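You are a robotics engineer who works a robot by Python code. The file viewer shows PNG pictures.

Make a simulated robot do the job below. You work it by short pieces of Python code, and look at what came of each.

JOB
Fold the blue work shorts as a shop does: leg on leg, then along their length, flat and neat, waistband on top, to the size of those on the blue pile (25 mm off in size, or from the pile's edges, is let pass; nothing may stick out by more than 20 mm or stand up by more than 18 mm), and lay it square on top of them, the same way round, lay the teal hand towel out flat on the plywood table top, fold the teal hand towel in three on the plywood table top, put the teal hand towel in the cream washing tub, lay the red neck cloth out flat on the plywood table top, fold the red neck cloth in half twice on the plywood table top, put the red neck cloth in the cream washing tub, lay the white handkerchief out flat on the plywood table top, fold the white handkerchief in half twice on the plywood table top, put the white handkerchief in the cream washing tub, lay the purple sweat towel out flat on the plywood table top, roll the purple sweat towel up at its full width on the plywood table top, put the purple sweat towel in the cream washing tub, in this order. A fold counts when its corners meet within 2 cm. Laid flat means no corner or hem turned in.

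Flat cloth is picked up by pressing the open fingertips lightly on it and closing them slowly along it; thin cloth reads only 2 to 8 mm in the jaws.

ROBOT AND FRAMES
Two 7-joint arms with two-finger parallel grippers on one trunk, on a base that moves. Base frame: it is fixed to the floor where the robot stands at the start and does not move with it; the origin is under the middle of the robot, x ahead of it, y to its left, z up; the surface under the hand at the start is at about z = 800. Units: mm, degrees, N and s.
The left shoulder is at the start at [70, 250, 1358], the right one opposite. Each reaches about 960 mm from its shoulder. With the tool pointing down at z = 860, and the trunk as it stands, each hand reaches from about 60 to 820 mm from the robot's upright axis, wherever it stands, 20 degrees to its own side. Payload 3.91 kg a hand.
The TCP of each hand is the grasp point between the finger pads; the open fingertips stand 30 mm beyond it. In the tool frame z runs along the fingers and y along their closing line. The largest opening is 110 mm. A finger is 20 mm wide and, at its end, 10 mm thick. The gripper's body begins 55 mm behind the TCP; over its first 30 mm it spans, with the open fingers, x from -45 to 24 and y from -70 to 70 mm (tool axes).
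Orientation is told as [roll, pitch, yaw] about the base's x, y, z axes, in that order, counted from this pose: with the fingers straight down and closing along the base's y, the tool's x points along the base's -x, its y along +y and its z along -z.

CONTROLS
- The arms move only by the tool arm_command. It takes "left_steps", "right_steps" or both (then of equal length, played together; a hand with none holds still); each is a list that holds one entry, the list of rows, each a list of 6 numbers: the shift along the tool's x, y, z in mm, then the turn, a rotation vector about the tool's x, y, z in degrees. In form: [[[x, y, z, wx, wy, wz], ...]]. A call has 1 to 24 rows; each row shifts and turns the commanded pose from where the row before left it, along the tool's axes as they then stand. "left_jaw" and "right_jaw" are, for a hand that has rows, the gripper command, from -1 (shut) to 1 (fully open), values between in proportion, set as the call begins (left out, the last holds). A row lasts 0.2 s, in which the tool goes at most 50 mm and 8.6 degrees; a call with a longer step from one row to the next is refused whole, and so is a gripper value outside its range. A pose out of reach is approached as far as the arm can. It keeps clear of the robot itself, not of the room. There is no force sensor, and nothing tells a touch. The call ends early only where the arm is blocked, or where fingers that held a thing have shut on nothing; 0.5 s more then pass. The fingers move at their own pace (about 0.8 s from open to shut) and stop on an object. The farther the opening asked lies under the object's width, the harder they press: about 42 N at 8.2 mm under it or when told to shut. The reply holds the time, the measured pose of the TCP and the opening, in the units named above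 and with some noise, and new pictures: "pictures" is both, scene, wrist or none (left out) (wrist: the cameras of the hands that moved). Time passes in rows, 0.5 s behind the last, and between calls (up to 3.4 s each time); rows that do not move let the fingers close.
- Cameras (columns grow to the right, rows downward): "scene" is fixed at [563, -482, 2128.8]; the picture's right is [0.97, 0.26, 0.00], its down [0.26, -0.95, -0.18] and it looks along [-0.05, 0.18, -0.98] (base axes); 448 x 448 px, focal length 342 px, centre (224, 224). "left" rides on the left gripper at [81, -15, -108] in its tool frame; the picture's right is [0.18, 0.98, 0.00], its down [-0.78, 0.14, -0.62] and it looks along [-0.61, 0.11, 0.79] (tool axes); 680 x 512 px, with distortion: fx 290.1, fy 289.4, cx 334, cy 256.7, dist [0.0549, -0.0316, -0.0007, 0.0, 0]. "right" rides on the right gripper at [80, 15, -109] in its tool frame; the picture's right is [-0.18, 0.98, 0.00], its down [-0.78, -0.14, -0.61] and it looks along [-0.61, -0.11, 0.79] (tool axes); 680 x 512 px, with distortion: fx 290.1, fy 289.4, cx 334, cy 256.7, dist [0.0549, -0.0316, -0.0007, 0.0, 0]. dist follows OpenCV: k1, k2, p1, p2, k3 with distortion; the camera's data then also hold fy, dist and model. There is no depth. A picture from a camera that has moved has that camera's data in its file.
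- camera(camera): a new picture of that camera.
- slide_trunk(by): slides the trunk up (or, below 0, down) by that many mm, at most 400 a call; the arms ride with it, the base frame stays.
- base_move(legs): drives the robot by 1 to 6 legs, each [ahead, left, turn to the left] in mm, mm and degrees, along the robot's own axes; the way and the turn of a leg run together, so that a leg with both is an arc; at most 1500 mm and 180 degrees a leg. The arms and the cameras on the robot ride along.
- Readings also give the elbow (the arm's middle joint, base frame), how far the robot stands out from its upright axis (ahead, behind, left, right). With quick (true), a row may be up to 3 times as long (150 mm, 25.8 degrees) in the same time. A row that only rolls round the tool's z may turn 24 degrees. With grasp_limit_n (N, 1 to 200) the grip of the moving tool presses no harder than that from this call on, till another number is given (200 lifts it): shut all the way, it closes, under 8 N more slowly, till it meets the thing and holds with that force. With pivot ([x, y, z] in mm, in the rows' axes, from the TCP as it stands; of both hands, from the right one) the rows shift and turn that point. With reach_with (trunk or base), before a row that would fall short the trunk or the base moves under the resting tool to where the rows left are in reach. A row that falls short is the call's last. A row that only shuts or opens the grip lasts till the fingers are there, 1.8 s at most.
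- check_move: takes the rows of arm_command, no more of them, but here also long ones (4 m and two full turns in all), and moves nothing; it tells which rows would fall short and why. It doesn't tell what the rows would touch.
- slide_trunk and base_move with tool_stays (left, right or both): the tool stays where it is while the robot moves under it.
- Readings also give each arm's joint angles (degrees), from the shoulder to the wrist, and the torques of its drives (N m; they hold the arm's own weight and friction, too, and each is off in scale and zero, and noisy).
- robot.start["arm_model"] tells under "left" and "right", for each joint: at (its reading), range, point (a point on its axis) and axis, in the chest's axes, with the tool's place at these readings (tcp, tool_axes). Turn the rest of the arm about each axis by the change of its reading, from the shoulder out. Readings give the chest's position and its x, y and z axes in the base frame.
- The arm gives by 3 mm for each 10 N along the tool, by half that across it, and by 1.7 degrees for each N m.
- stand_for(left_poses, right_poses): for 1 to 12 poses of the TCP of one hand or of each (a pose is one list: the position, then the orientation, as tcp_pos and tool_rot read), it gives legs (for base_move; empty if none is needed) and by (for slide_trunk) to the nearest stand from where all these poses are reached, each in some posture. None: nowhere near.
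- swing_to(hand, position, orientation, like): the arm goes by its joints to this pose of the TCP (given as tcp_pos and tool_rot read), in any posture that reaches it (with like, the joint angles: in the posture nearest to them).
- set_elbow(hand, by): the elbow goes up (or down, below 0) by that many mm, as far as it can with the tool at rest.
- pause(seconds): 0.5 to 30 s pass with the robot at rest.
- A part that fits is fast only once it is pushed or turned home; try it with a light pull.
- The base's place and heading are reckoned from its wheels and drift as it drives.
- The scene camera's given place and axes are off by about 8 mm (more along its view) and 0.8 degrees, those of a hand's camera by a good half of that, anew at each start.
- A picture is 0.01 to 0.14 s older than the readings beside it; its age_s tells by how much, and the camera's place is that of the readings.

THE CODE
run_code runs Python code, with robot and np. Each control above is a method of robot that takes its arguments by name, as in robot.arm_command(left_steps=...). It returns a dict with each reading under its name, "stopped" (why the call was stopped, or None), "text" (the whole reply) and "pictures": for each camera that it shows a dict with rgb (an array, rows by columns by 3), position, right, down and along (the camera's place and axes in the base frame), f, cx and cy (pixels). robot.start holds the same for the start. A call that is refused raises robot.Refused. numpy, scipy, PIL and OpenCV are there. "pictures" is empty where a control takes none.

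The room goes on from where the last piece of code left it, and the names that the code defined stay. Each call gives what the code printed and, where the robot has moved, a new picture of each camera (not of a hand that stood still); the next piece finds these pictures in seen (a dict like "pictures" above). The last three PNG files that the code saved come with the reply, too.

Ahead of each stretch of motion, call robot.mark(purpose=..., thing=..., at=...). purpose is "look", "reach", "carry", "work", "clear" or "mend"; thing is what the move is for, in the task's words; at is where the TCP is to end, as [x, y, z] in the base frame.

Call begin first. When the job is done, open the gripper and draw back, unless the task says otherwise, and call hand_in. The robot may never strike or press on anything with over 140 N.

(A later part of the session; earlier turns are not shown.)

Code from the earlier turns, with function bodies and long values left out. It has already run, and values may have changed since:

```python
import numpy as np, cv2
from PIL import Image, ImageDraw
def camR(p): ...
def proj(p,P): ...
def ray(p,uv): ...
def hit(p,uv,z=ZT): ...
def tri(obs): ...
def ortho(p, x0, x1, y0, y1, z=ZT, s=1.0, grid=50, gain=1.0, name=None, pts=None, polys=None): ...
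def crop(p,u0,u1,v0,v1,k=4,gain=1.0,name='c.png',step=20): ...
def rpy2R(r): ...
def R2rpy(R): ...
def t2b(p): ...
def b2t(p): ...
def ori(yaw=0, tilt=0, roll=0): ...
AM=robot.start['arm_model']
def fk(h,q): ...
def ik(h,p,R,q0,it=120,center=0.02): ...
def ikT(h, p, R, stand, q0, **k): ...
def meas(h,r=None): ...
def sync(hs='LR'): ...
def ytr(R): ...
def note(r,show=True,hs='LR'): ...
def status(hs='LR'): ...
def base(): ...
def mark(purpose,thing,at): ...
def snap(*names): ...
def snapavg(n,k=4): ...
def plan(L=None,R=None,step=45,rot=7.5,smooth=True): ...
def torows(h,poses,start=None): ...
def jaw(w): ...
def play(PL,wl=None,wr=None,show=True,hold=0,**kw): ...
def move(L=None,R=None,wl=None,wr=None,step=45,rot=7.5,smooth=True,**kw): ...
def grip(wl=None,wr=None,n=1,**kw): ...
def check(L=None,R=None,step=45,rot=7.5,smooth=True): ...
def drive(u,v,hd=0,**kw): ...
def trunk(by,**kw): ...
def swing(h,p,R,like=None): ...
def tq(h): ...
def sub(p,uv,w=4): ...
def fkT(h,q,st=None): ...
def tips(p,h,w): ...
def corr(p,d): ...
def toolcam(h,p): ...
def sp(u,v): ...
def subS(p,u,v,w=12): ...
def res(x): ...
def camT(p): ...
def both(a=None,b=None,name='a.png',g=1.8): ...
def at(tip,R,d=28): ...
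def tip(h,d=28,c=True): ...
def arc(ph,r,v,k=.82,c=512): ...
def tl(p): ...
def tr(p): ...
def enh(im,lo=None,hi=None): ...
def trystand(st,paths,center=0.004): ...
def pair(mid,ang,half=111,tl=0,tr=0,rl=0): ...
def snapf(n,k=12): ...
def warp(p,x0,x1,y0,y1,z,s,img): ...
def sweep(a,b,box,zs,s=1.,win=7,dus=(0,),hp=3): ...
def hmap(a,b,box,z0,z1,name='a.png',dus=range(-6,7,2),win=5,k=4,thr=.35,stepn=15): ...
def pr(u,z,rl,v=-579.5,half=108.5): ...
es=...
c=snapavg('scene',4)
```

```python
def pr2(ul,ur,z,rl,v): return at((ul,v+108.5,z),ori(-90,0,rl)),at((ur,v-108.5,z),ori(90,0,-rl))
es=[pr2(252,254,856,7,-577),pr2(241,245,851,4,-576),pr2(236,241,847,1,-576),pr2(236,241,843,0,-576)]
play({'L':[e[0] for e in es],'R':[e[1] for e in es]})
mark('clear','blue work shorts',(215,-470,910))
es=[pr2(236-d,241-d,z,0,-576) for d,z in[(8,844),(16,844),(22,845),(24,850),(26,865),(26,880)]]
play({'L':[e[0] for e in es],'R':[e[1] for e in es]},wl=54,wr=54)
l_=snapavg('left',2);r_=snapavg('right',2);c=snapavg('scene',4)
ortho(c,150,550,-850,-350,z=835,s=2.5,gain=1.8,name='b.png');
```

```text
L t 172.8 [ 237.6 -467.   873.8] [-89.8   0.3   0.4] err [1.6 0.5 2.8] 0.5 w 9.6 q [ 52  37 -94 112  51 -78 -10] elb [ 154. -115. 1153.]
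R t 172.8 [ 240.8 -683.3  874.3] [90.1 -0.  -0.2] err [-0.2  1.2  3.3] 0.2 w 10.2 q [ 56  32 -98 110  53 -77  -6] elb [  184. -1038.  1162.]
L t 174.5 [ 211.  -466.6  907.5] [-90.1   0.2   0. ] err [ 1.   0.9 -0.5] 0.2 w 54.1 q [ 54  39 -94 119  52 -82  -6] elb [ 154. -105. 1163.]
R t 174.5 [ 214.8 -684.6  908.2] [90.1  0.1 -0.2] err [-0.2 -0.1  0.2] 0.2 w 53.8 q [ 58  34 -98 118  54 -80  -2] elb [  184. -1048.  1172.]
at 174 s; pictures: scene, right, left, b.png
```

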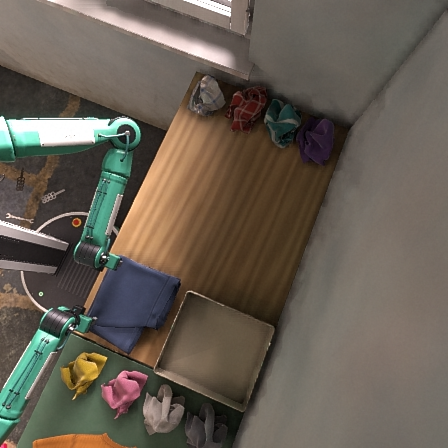

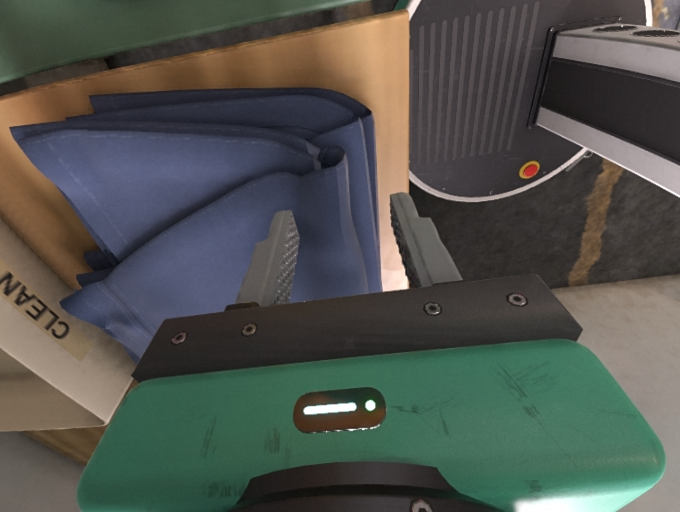

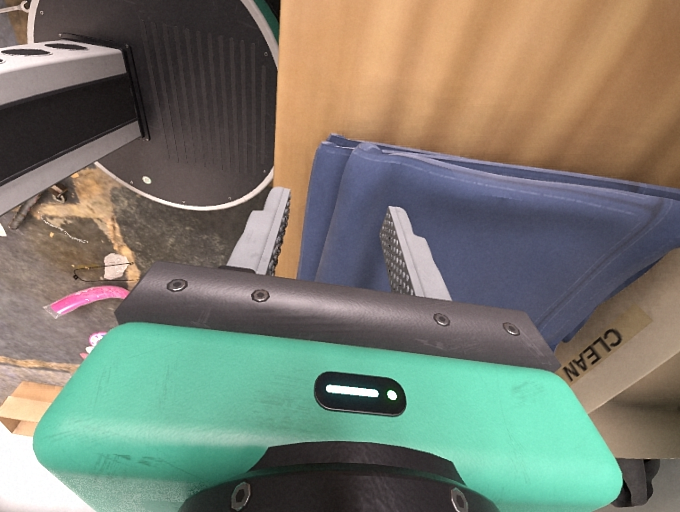

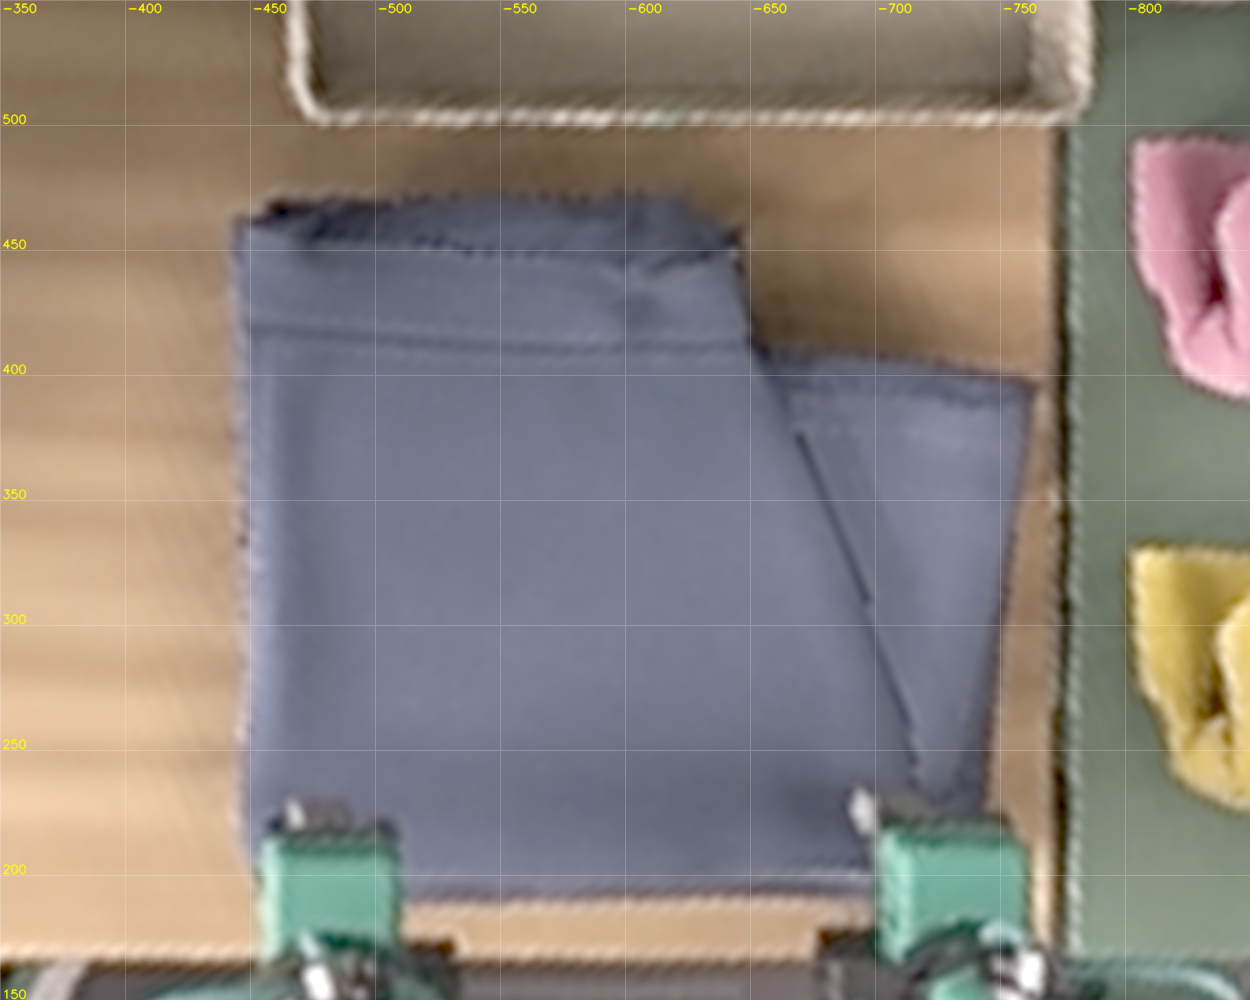

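```python
mark('work','blue work shorts',(186,-470,870))
es=[pr2(190,195,868,0,-578),pr2(186,191,855,0,-578),pr2(184,189,842,0,-578)]
move(L=[e[0] for e in es],R=[e[1] for e in es],step=[16,9,7])
both(name='c.png')
mark('work','blue work shorts',(420,-610,870))
move(L=[at((186,-469,872),ori(-90,0)),at((300,-455,915),ori(-45,0)),at((425,-450,915),ori(0,0))],R=[at((191,-686,872),ori(90,0)),at((300,-660,915),ori(45,0)),at((425,-620,915),ori(0,0))],wl=40,wr=40,step=[16,40,40],rot=8.4)
l_=snapf('left');r_=snapf('right')
box=(330,500,-700,-410)
hmap(l_,r_,box,820,880)
Image.fromarray(np.vstack([ortho(l_,*box,z=840,s=3.5,gain=1.5),ortho(r_,*box,z=840,s=3.5,gain=1.5)])).save('b.png')
```

```text
L t 176.2 [ 184.8 -469.3  872.8] [-90.2   0.2   0.6] err [0.8 0.2 2.8] 0.7 w 54.1 q [ 50  38 -96 118  46 -80  -4] elb [ 140. -109. 1143.]
R t 176.2 [ 188.1 -686.2  871.1] [90.2  0.2 -0.3] err [-0.9  0.3  1.1] 0.4 w 53.8 q [  54   34 -100  116   48  -78    0] elb [  171. -1047.  1151.]
L t 179.3 [ 425.3 -448.6  943. ] [ 0.2 -0.2  0.1] err [ 0.3  1.4 -0. ] 0.3 w 40.0 q [ 55  29 -71  88  60 -89  54] elb [ 189. -162. 1154.]
R t 179.3 [ 423.8 -620.2  942.7] [-0.1 -0.3  0. ] err [-1.2 -0.2 -0.3] 0.3 w 39.7 q [ 58  17 -76  81  59 -89  61] elb [ 227. -936. 1154.]
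score 0.503 du 0
at 179 s; pictures: scene, right, left, c.png, a.png, b.png
```

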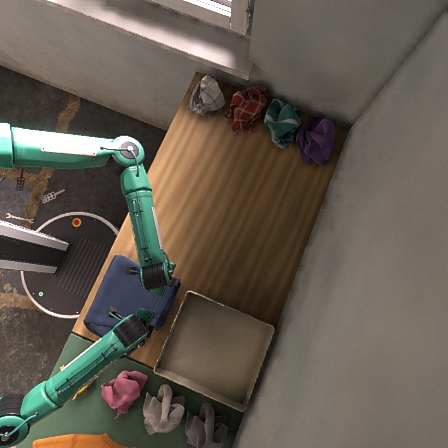

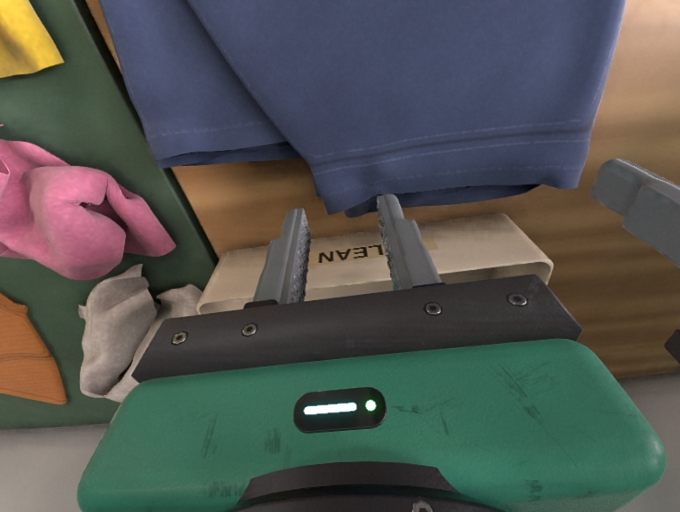

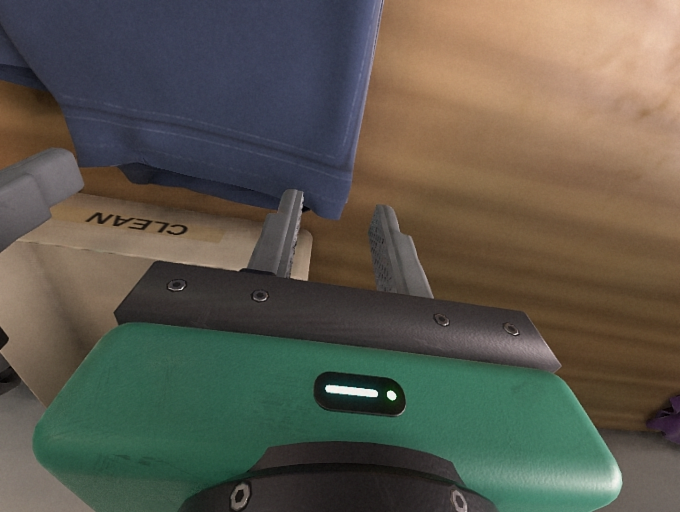

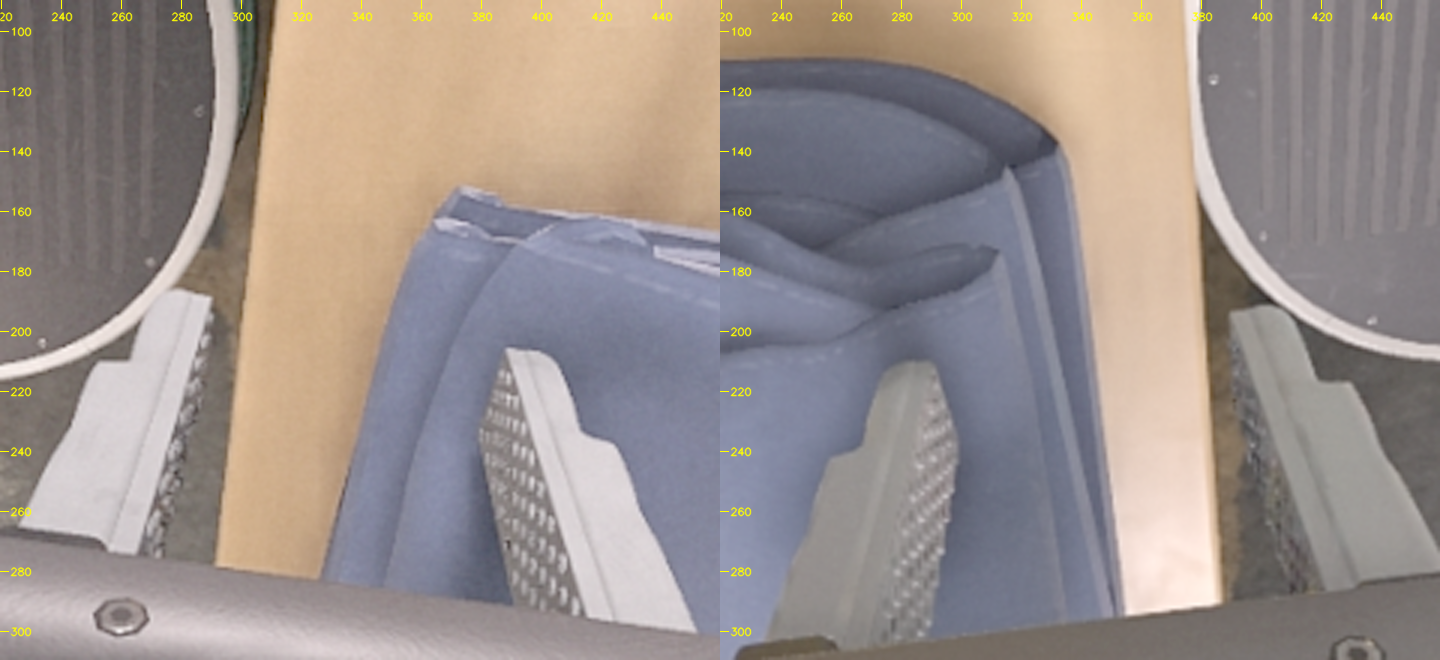

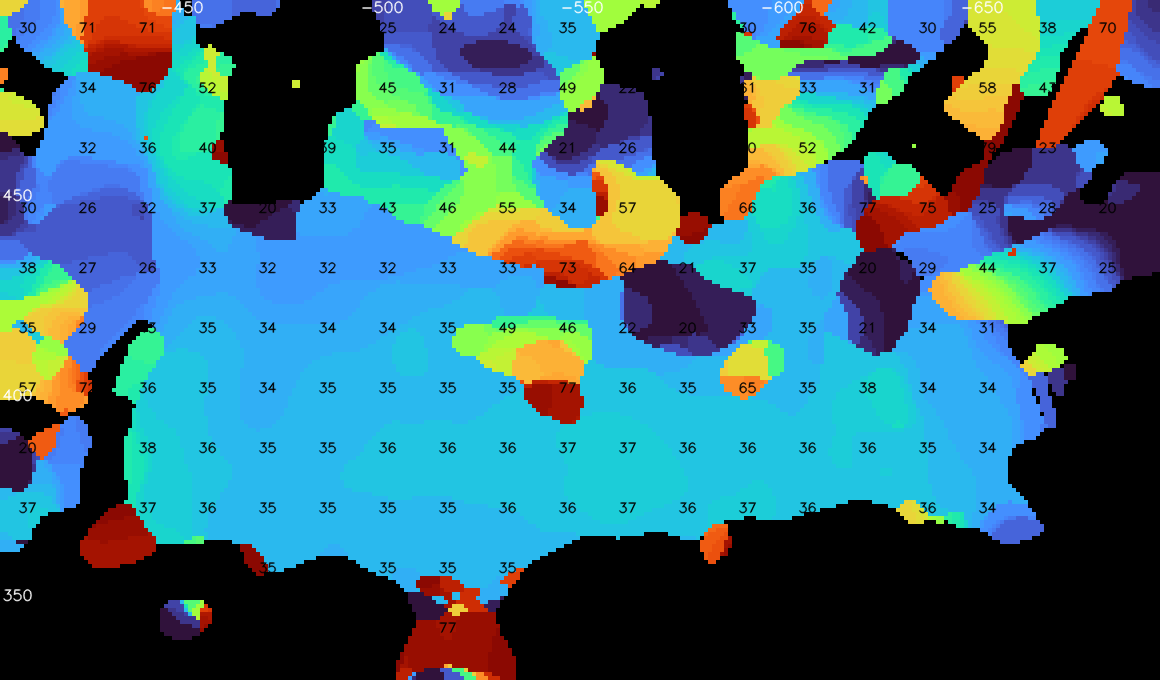

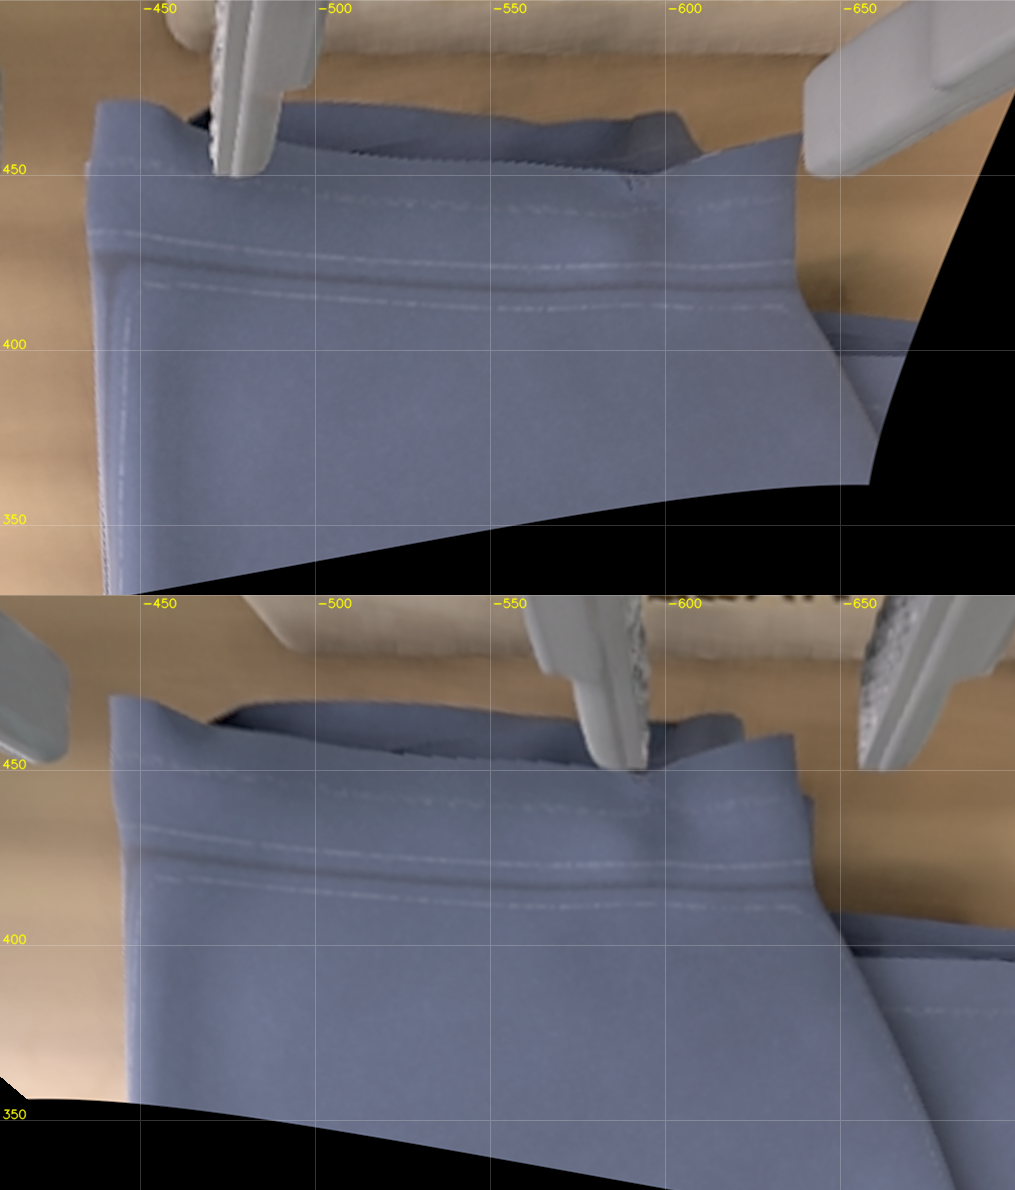

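```python
status()
S=snapavg('scene',4) if True else None
print(type(S))
import inspect
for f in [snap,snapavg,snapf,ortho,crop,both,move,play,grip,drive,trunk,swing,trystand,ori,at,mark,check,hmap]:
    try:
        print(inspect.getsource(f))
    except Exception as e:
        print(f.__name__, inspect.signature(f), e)
```

```text
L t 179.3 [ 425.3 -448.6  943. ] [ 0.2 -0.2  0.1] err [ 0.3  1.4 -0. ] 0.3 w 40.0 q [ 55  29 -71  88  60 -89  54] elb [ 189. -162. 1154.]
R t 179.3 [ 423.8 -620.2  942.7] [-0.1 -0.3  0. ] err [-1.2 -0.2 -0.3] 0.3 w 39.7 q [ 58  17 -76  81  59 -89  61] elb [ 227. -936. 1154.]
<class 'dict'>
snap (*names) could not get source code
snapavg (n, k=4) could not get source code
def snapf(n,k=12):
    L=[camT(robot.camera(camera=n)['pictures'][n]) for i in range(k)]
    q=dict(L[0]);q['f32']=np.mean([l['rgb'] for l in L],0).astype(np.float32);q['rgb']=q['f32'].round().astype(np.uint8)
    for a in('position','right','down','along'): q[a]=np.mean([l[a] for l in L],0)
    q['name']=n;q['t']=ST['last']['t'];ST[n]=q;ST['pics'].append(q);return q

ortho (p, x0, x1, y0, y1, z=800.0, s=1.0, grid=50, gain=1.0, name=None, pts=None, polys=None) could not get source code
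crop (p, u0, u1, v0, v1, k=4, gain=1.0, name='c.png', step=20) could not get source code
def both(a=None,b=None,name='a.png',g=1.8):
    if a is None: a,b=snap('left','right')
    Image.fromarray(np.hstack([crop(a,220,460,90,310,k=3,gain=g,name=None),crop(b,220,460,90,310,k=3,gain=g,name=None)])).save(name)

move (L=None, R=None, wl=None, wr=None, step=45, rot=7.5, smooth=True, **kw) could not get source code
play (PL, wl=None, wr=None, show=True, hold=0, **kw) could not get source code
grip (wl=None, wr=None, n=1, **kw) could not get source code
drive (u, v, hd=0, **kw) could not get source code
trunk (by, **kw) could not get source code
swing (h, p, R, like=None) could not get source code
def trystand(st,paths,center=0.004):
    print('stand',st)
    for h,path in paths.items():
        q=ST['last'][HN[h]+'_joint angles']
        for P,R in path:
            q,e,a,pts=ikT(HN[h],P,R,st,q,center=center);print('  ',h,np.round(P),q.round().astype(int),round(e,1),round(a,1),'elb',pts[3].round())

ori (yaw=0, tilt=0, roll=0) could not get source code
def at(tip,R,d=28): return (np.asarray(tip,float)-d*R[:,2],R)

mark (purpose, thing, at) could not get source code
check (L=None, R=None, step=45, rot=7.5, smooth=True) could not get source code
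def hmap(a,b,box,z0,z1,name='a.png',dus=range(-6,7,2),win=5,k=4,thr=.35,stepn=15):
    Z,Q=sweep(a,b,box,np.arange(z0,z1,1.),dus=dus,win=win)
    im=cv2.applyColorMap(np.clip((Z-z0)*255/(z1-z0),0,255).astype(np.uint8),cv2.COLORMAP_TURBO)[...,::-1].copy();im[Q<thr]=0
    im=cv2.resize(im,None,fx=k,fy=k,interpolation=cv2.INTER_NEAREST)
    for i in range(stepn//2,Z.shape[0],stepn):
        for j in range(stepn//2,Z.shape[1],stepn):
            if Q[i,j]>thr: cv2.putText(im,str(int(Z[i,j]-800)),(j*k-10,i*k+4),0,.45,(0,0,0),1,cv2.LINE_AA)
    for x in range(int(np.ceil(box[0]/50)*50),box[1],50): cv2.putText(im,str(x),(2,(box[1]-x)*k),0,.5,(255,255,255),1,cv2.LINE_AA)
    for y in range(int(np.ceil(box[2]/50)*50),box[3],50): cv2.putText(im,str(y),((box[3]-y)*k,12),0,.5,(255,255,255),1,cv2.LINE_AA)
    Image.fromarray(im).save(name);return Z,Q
at 179 s; pictures: none, as the robot has not moved
```

```python
import os
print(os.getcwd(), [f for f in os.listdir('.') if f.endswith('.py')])
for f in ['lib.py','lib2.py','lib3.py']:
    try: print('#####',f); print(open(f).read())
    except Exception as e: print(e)
S=snapf('scene',8)
Image.fromarray(cv2.resize(S['rgb'],None,fx=2.2,fy=2.2,interpolation=cv2.INTER_CUBIC)).save('a.png')
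ortho(S,140,880,-120,440,z=830,s=1.5,name='b.png',gain=1.2)
```

```text
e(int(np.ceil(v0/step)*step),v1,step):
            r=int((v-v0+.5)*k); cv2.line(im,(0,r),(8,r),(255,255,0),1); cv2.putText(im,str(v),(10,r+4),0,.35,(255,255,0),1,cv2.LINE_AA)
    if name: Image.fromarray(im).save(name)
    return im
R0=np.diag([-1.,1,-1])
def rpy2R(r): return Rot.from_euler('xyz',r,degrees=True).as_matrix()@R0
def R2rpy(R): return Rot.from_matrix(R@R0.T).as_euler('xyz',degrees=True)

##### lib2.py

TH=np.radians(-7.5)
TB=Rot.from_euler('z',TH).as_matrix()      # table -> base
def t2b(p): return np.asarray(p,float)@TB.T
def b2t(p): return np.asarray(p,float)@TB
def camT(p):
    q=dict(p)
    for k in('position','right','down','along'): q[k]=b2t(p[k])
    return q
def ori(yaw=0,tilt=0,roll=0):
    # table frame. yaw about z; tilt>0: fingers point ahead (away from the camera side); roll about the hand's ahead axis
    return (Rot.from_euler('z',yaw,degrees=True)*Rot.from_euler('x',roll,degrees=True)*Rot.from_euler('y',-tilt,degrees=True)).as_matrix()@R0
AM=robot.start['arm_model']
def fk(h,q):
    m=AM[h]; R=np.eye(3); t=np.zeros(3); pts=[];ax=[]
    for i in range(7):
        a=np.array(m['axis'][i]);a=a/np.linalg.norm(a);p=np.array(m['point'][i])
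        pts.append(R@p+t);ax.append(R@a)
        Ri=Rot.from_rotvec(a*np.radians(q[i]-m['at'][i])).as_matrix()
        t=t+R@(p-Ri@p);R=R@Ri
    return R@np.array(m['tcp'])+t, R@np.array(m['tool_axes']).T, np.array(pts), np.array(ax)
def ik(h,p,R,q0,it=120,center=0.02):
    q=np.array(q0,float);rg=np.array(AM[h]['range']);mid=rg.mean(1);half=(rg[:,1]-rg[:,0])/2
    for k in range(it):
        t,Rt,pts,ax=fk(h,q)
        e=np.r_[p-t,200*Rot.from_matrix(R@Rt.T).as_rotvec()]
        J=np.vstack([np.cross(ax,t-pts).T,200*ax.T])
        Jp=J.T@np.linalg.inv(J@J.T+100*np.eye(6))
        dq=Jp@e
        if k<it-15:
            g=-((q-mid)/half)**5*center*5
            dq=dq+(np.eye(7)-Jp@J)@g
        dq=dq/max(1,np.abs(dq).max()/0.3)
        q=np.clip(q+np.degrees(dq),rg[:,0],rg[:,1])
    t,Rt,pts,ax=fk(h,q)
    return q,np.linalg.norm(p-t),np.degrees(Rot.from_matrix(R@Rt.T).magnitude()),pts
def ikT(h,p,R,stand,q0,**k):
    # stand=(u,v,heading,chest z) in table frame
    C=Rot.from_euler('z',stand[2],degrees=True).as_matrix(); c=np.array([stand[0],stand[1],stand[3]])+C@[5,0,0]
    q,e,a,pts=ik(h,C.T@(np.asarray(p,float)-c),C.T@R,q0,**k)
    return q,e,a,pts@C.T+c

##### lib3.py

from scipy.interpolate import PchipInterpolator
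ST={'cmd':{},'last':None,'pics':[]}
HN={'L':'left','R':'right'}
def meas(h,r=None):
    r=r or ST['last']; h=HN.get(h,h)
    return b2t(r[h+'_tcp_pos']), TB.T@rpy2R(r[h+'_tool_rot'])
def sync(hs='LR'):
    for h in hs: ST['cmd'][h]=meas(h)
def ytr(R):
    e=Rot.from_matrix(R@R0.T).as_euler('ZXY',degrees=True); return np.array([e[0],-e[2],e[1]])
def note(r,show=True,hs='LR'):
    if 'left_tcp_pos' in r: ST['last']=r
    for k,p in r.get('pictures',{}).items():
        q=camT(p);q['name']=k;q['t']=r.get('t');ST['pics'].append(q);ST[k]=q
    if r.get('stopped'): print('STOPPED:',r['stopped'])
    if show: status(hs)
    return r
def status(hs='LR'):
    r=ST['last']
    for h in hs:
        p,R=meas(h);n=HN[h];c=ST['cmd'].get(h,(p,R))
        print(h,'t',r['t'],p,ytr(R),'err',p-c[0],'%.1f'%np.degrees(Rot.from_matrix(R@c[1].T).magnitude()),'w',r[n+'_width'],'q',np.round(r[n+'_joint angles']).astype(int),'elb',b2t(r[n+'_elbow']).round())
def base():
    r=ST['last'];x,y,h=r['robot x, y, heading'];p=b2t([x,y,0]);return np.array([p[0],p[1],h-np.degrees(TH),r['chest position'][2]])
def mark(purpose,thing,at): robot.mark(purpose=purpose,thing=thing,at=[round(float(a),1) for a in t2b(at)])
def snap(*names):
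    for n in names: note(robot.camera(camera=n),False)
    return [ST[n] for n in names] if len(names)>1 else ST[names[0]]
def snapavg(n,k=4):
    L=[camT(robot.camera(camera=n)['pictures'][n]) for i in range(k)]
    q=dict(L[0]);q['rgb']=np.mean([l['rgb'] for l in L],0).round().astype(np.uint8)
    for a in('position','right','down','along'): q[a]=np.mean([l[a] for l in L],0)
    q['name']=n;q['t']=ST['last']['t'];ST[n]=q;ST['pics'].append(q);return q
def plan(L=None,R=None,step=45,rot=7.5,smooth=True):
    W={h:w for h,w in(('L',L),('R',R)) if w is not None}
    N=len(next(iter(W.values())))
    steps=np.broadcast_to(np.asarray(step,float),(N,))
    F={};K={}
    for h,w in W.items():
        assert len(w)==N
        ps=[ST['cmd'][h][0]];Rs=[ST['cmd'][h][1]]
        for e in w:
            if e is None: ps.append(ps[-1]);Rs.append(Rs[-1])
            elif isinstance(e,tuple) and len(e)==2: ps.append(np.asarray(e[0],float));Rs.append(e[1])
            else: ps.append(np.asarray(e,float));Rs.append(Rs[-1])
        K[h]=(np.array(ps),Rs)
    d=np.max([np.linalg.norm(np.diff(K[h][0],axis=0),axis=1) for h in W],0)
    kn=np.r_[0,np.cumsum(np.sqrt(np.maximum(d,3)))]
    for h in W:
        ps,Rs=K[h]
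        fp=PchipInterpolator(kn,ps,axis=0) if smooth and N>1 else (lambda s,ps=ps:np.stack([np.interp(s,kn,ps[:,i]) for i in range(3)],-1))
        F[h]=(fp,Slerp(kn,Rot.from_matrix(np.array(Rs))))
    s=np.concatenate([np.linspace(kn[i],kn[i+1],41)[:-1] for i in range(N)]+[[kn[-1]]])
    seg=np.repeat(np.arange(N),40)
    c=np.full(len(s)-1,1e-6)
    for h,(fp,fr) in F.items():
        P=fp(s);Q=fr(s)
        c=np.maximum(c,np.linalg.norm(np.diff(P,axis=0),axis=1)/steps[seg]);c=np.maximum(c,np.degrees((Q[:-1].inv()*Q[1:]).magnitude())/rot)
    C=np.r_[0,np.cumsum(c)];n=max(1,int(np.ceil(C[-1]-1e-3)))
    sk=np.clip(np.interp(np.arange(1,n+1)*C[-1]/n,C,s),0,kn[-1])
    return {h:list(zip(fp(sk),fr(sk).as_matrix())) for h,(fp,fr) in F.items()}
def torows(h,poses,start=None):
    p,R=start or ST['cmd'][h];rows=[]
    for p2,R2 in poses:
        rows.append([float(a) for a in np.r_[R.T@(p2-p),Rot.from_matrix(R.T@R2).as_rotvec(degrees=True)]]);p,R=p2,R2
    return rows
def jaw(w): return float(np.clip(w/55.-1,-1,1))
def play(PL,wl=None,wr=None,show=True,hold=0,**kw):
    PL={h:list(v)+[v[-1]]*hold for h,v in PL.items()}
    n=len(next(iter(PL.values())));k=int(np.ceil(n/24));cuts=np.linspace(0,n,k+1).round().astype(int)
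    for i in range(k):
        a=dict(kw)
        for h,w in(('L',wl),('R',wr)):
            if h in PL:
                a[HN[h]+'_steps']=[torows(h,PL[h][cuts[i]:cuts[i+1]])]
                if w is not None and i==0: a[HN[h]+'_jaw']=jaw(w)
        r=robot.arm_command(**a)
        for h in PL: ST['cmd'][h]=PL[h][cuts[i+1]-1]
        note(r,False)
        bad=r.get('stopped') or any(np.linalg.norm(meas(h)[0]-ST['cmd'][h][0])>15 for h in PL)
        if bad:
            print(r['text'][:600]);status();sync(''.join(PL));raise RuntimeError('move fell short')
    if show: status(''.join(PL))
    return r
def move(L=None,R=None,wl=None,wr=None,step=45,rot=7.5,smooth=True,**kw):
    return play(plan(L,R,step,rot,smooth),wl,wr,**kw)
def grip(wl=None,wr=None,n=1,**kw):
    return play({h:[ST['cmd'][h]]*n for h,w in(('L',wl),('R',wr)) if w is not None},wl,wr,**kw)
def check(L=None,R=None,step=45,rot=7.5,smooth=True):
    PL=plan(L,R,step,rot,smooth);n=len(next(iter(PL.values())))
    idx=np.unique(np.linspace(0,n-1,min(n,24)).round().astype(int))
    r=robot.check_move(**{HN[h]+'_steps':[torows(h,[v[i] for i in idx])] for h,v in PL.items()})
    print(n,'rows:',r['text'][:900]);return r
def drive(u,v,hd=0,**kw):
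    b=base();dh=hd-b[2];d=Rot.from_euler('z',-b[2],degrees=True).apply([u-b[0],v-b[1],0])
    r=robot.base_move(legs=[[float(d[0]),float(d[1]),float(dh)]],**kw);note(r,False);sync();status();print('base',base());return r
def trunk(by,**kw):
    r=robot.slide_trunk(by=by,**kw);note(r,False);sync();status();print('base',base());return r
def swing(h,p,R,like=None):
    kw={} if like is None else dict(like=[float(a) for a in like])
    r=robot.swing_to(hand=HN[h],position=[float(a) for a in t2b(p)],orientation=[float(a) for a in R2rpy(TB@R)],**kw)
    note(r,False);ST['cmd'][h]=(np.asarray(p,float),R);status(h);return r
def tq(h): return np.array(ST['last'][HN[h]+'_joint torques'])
at 179 s; pictures: a.png, b.png
```

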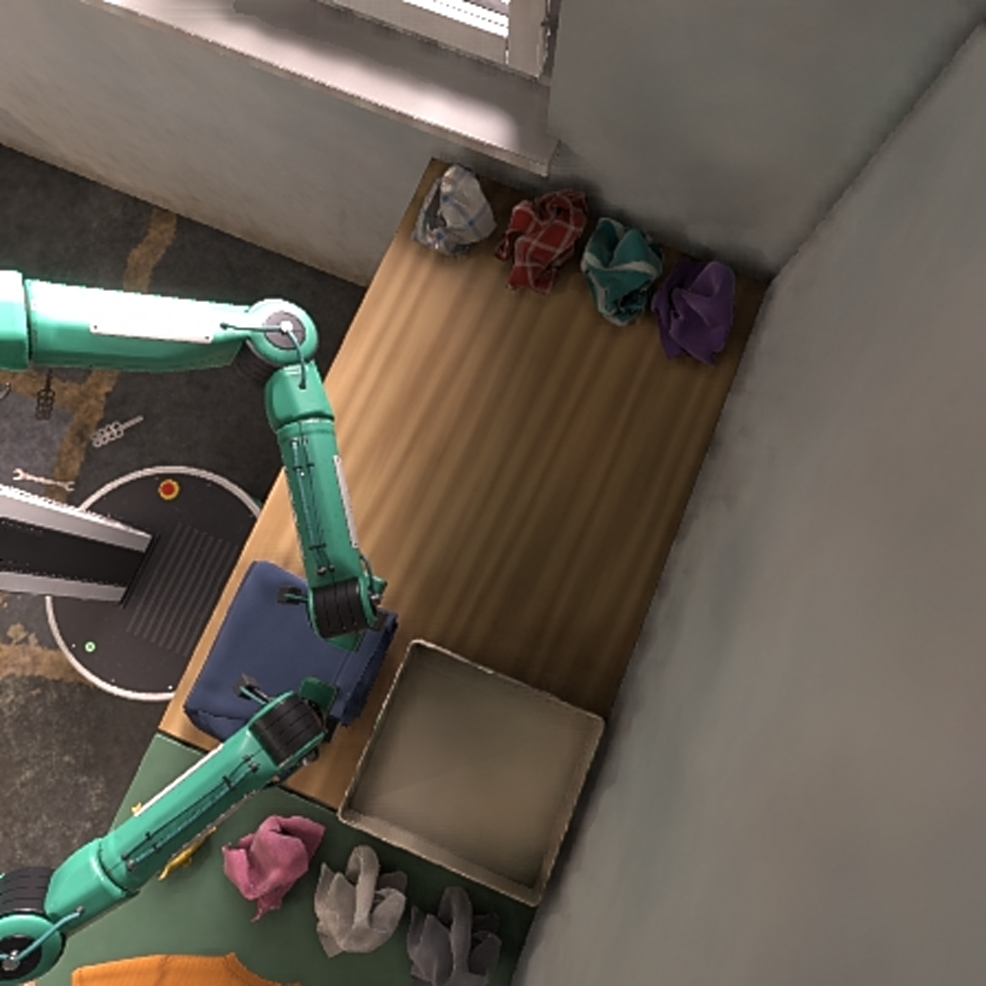

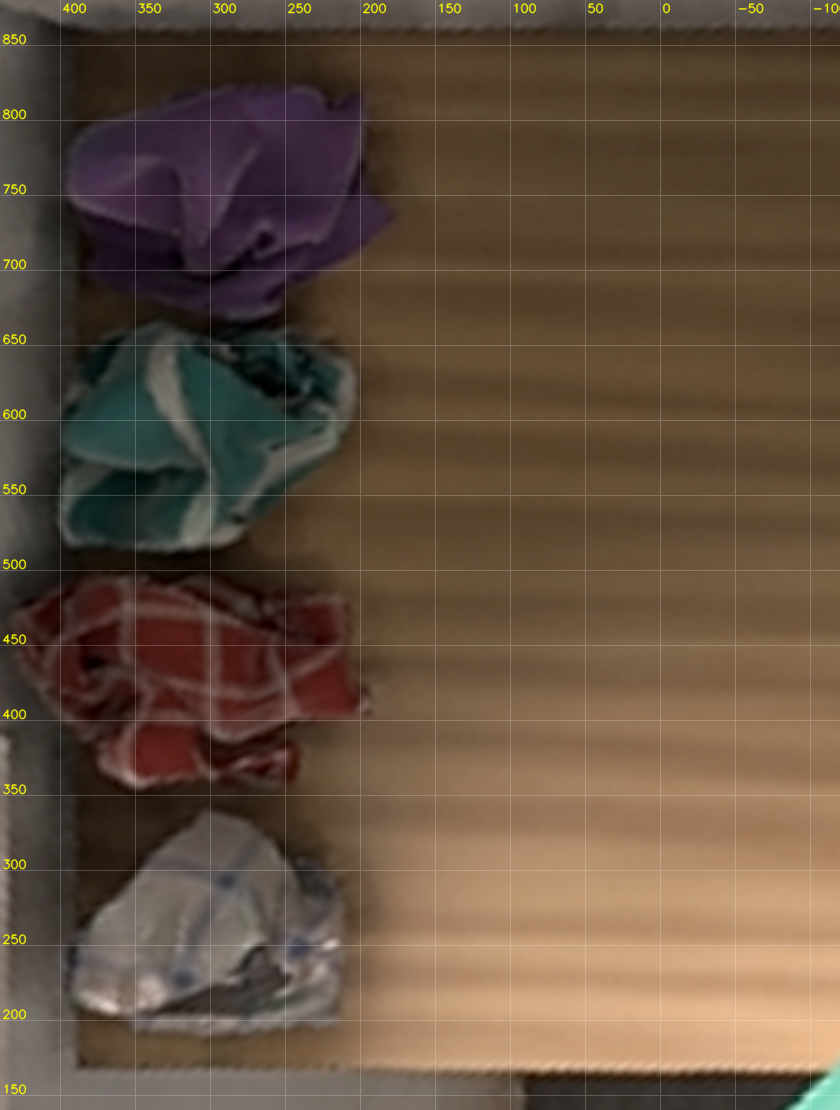

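```python
l_=snapf('left',8); r_=snapf('right',8)
Image.fromarray(np.hstack([enh(l_['rgb'],0,200),enh(r_['rgb'],0,200)])).save('a.png')
Z,Q=hmap(l_,r_,(170,500,-790,-410),805,870,name='b.png',k=3)
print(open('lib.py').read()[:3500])
```

```text
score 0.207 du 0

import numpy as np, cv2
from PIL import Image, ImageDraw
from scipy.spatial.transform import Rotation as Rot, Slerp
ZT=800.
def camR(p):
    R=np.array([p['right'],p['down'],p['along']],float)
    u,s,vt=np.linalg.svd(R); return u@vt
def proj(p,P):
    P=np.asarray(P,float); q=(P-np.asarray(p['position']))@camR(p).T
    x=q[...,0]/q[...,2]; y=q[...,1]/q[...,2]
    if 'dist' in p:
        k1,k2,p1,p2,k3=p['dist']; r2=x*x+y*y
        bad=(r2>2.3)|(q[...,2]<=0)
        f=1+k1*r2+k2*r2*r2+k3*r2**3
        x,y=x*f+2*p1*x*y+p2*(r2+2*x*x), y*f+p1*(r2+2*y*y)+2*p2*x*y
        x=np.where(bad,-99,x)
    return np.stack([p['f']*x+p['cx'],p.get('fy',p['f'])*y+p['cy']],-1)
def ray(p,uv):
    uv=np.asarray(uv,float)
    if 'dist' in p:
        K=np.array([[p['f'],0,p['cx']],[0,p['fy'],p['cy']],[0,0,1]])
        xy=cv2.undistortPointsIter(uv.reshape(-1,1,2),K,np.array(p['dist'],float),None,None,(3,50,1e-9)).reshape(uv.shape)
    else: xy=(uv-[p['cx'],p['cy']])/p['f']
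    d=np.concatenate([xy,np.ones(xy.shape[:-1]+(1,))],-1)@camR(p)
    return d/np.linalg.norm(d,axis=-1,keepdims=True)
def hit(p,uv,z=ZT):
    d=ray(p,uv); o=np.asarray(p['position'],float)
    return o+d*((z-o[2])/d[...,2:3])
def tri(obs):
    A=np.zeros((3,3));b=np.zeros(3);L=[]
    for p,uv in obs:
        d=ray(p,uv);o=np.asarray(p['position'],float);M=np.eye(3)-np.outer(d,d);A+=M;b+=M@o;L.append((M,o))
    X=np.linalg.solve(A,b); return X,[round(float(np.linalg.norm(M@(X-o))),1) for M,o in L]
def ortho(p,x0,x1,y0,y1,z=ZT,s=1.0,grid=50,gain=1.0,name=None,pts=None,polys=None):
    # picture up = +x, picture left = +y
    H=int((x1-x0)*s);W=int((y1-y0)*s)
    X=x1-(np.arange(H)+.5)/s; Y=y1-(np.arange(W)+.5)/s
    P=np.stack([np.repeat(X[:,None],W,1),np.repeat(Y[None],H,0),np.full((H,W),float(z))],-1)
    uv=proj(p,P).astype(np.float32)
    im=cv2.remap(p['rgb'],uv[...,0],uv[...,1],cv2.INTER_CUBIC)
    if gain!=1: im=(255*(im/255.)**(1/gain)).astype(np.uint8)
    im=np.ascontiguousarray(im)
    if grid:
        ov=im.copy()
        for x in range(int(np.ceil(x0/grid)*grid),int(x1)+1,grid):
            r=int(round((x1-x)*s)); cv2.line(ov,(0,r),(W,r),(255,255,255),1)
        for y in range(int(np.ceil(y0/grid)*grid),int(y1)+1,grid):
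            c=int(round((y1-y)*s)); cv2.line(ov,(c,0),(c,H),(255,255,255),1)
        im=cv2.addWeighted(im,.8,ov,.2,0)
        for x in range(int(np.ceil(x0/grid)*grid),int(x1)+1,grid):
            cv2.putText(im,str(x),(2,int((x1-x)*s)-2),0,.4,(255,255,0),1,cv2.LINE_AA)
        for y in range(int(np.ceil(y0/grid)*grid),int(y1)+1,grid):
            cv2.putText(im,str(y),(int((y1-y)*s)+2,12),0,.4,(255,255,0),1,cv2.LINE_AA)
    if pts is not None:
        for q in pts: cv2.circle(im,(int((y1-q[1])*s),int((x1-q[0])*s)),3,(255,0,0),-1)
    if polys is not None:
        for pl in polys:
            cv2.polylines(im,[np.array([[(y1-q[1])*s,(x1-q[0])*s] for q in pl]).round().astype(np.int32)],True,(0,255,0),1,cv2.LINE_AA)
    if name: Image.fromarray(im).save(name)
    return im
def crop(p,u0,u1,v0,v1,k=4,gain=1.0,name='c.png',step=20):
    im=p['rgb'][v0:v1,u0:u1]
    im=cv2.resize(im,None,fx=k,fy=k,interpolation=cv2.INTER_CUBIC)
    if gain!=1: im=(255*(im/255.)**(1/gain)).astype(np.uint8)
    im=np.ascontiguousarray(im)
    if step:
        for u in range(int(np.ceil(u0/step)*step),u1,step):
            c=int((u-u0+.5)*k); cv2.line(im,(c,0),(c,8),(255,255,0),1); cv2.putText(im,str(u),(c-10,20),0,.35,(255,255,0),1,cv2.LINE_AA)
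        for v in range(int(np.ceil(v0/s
at 179 s; pictures: a.png, b.png
```

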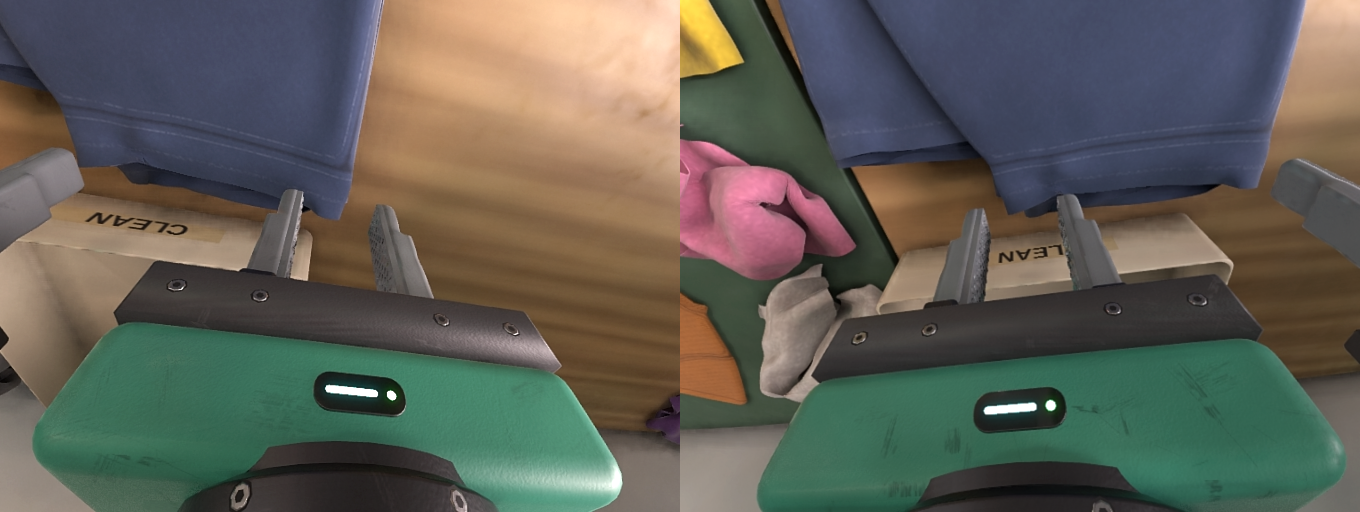

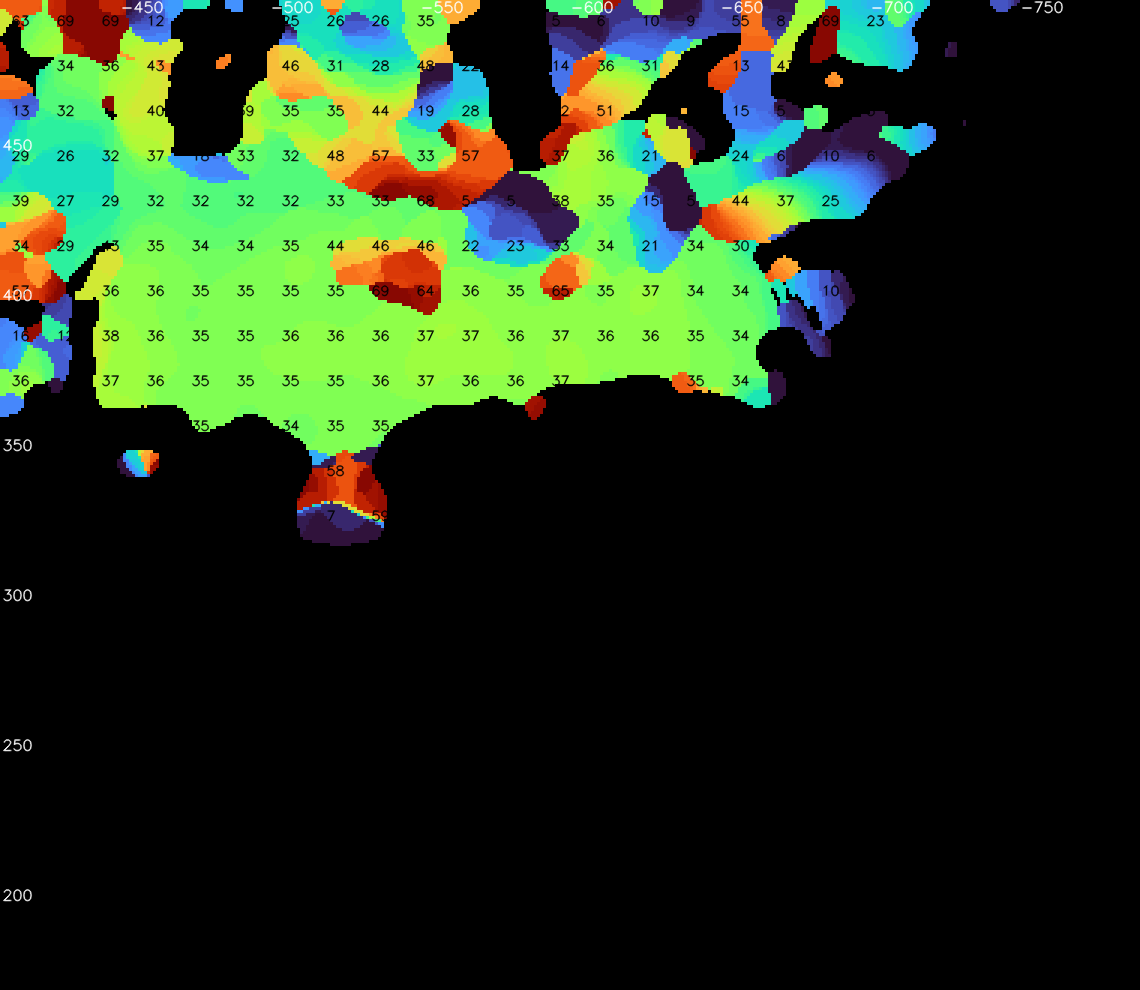

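```python
for st in [(-90,-130,0,1356),(-60,-130,0,1300)]:
    trystand(st,{'L':[((560,240,1030),ori(0,0)),((580,280,880),ori(0,0)),((500,100,1200),ori(0,0)),((250,50,840),ori(0,0)),((750,50,840),ori(0,15))],
             'R':[((500,-250,1000),ori(0,0)),((250,-270,840),ori(0,0)),((750,-270,840),ori(0,15))]})
print(AM['left']['range'])
for nm in ['L0','L1','L2','L3','R1']:
    p=globals()[nm]; print(nm,np.round(p['position']),np.round(p['along'],2))
```

```text
stand (-90, -130, 0, 1356)
   L [ 560  240 1030] [ 64  49 -70  82  74 -87  30] 0.0 0.0 elb [ 232.  410. 1243.]
   L [580 280 880] [ 56  42 -73  61  71 -73  18] 0.0 0.0 elb [ 241.  373. 1187.]
   L [ 500  100 1200] [ 86  45 -80 101  89 -98  55] 0.0 0.0 elb [ 275.  390. 1341.]
   L [250  50 840] [ 45  46 -96 118  42 -74  81] 0.0 0.0 elb [ 184.  395. 1148.]
   L [750  50 840] [ 64   4 -96  19  83 -49  20] 36.6 0.5 elb [ 341.  130. 1184.]
   R [ 500 -250 1000] [ 65  30 -80  93  68 -88  61] 0.0 0.0 elb [ 303. -563. 1209.]
   R [ 250 -270  840] [ 41  41 -92 117  41 -79  82] 0.0 0.0 elb [ 187. -625. 1117.]
   R [ 750 -270  840] [ 64   1 -95  19  80 -50  23] 41.6 0.4 elb [ 340. -370. 1182.]
stand (-60, -130, 0, 1300)
   L [ 560  240 1030] [ 68  54 -71  91  77 -92  35] 0.0 0.0 elb [ 244.  434. 1214.]
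   L [580 280 880] [ 59  50 -75  75  73 -76  25] 0.0 0.0 elb [ 247.  413. 1163.]
   L [ 500  100 1200] [  94   47  -82  105   96 -100   59] 0.0 0.0 elb [ 295.  401. 1324.]
   L [250  50 840] [  50   49 -100  129   44  -78   88] 0.0 0.0 elb [ 223.  408. 1121.]
   L [750  50 840] [ 66  11 -83  34  67 -59  27] 0.0 0.0 elb [ 373.  177. 1142.]
   R [ 500 -250 1000] [ 70  33 -80 101  73 -92  67] 0.0 0.0 elb [ 335. -582. 1185.]
   R [ 250 -270  840] [ 46  43 -95 127  43 -84  89] 0.0 0.0 elb [ 230. -636. 1086.]
   R [ 750 -270  840] [ 65   6 -79  31  63 -60  28] 0.0 0.0 elb [ 375. -404. 1137.]
[[-66.0, 170.0], [-23.0, 147.0], [-147.0, 147.0], [2.0, 144.0], [-164.0, 164.0], [-115.0, 115.0], [-172.0, 172.0]]
L0 [ 548.  304. 1117.] [ 0.6  0.2 -0.8]
L1 [ 558.   13. 1117.] [ 0.6  0.1 -0.8]
L2 [ 558.   13. 1027.] [ 0.6  0.1 -0.8]
L3 [619.  68. 964.] [ 0.6  0.1 -0.8]
R1 [ 294. -354. 1254.] [ 0.6 -0.1 -0.8]
at 179 s; pictures: none, as the robot has not moved
```

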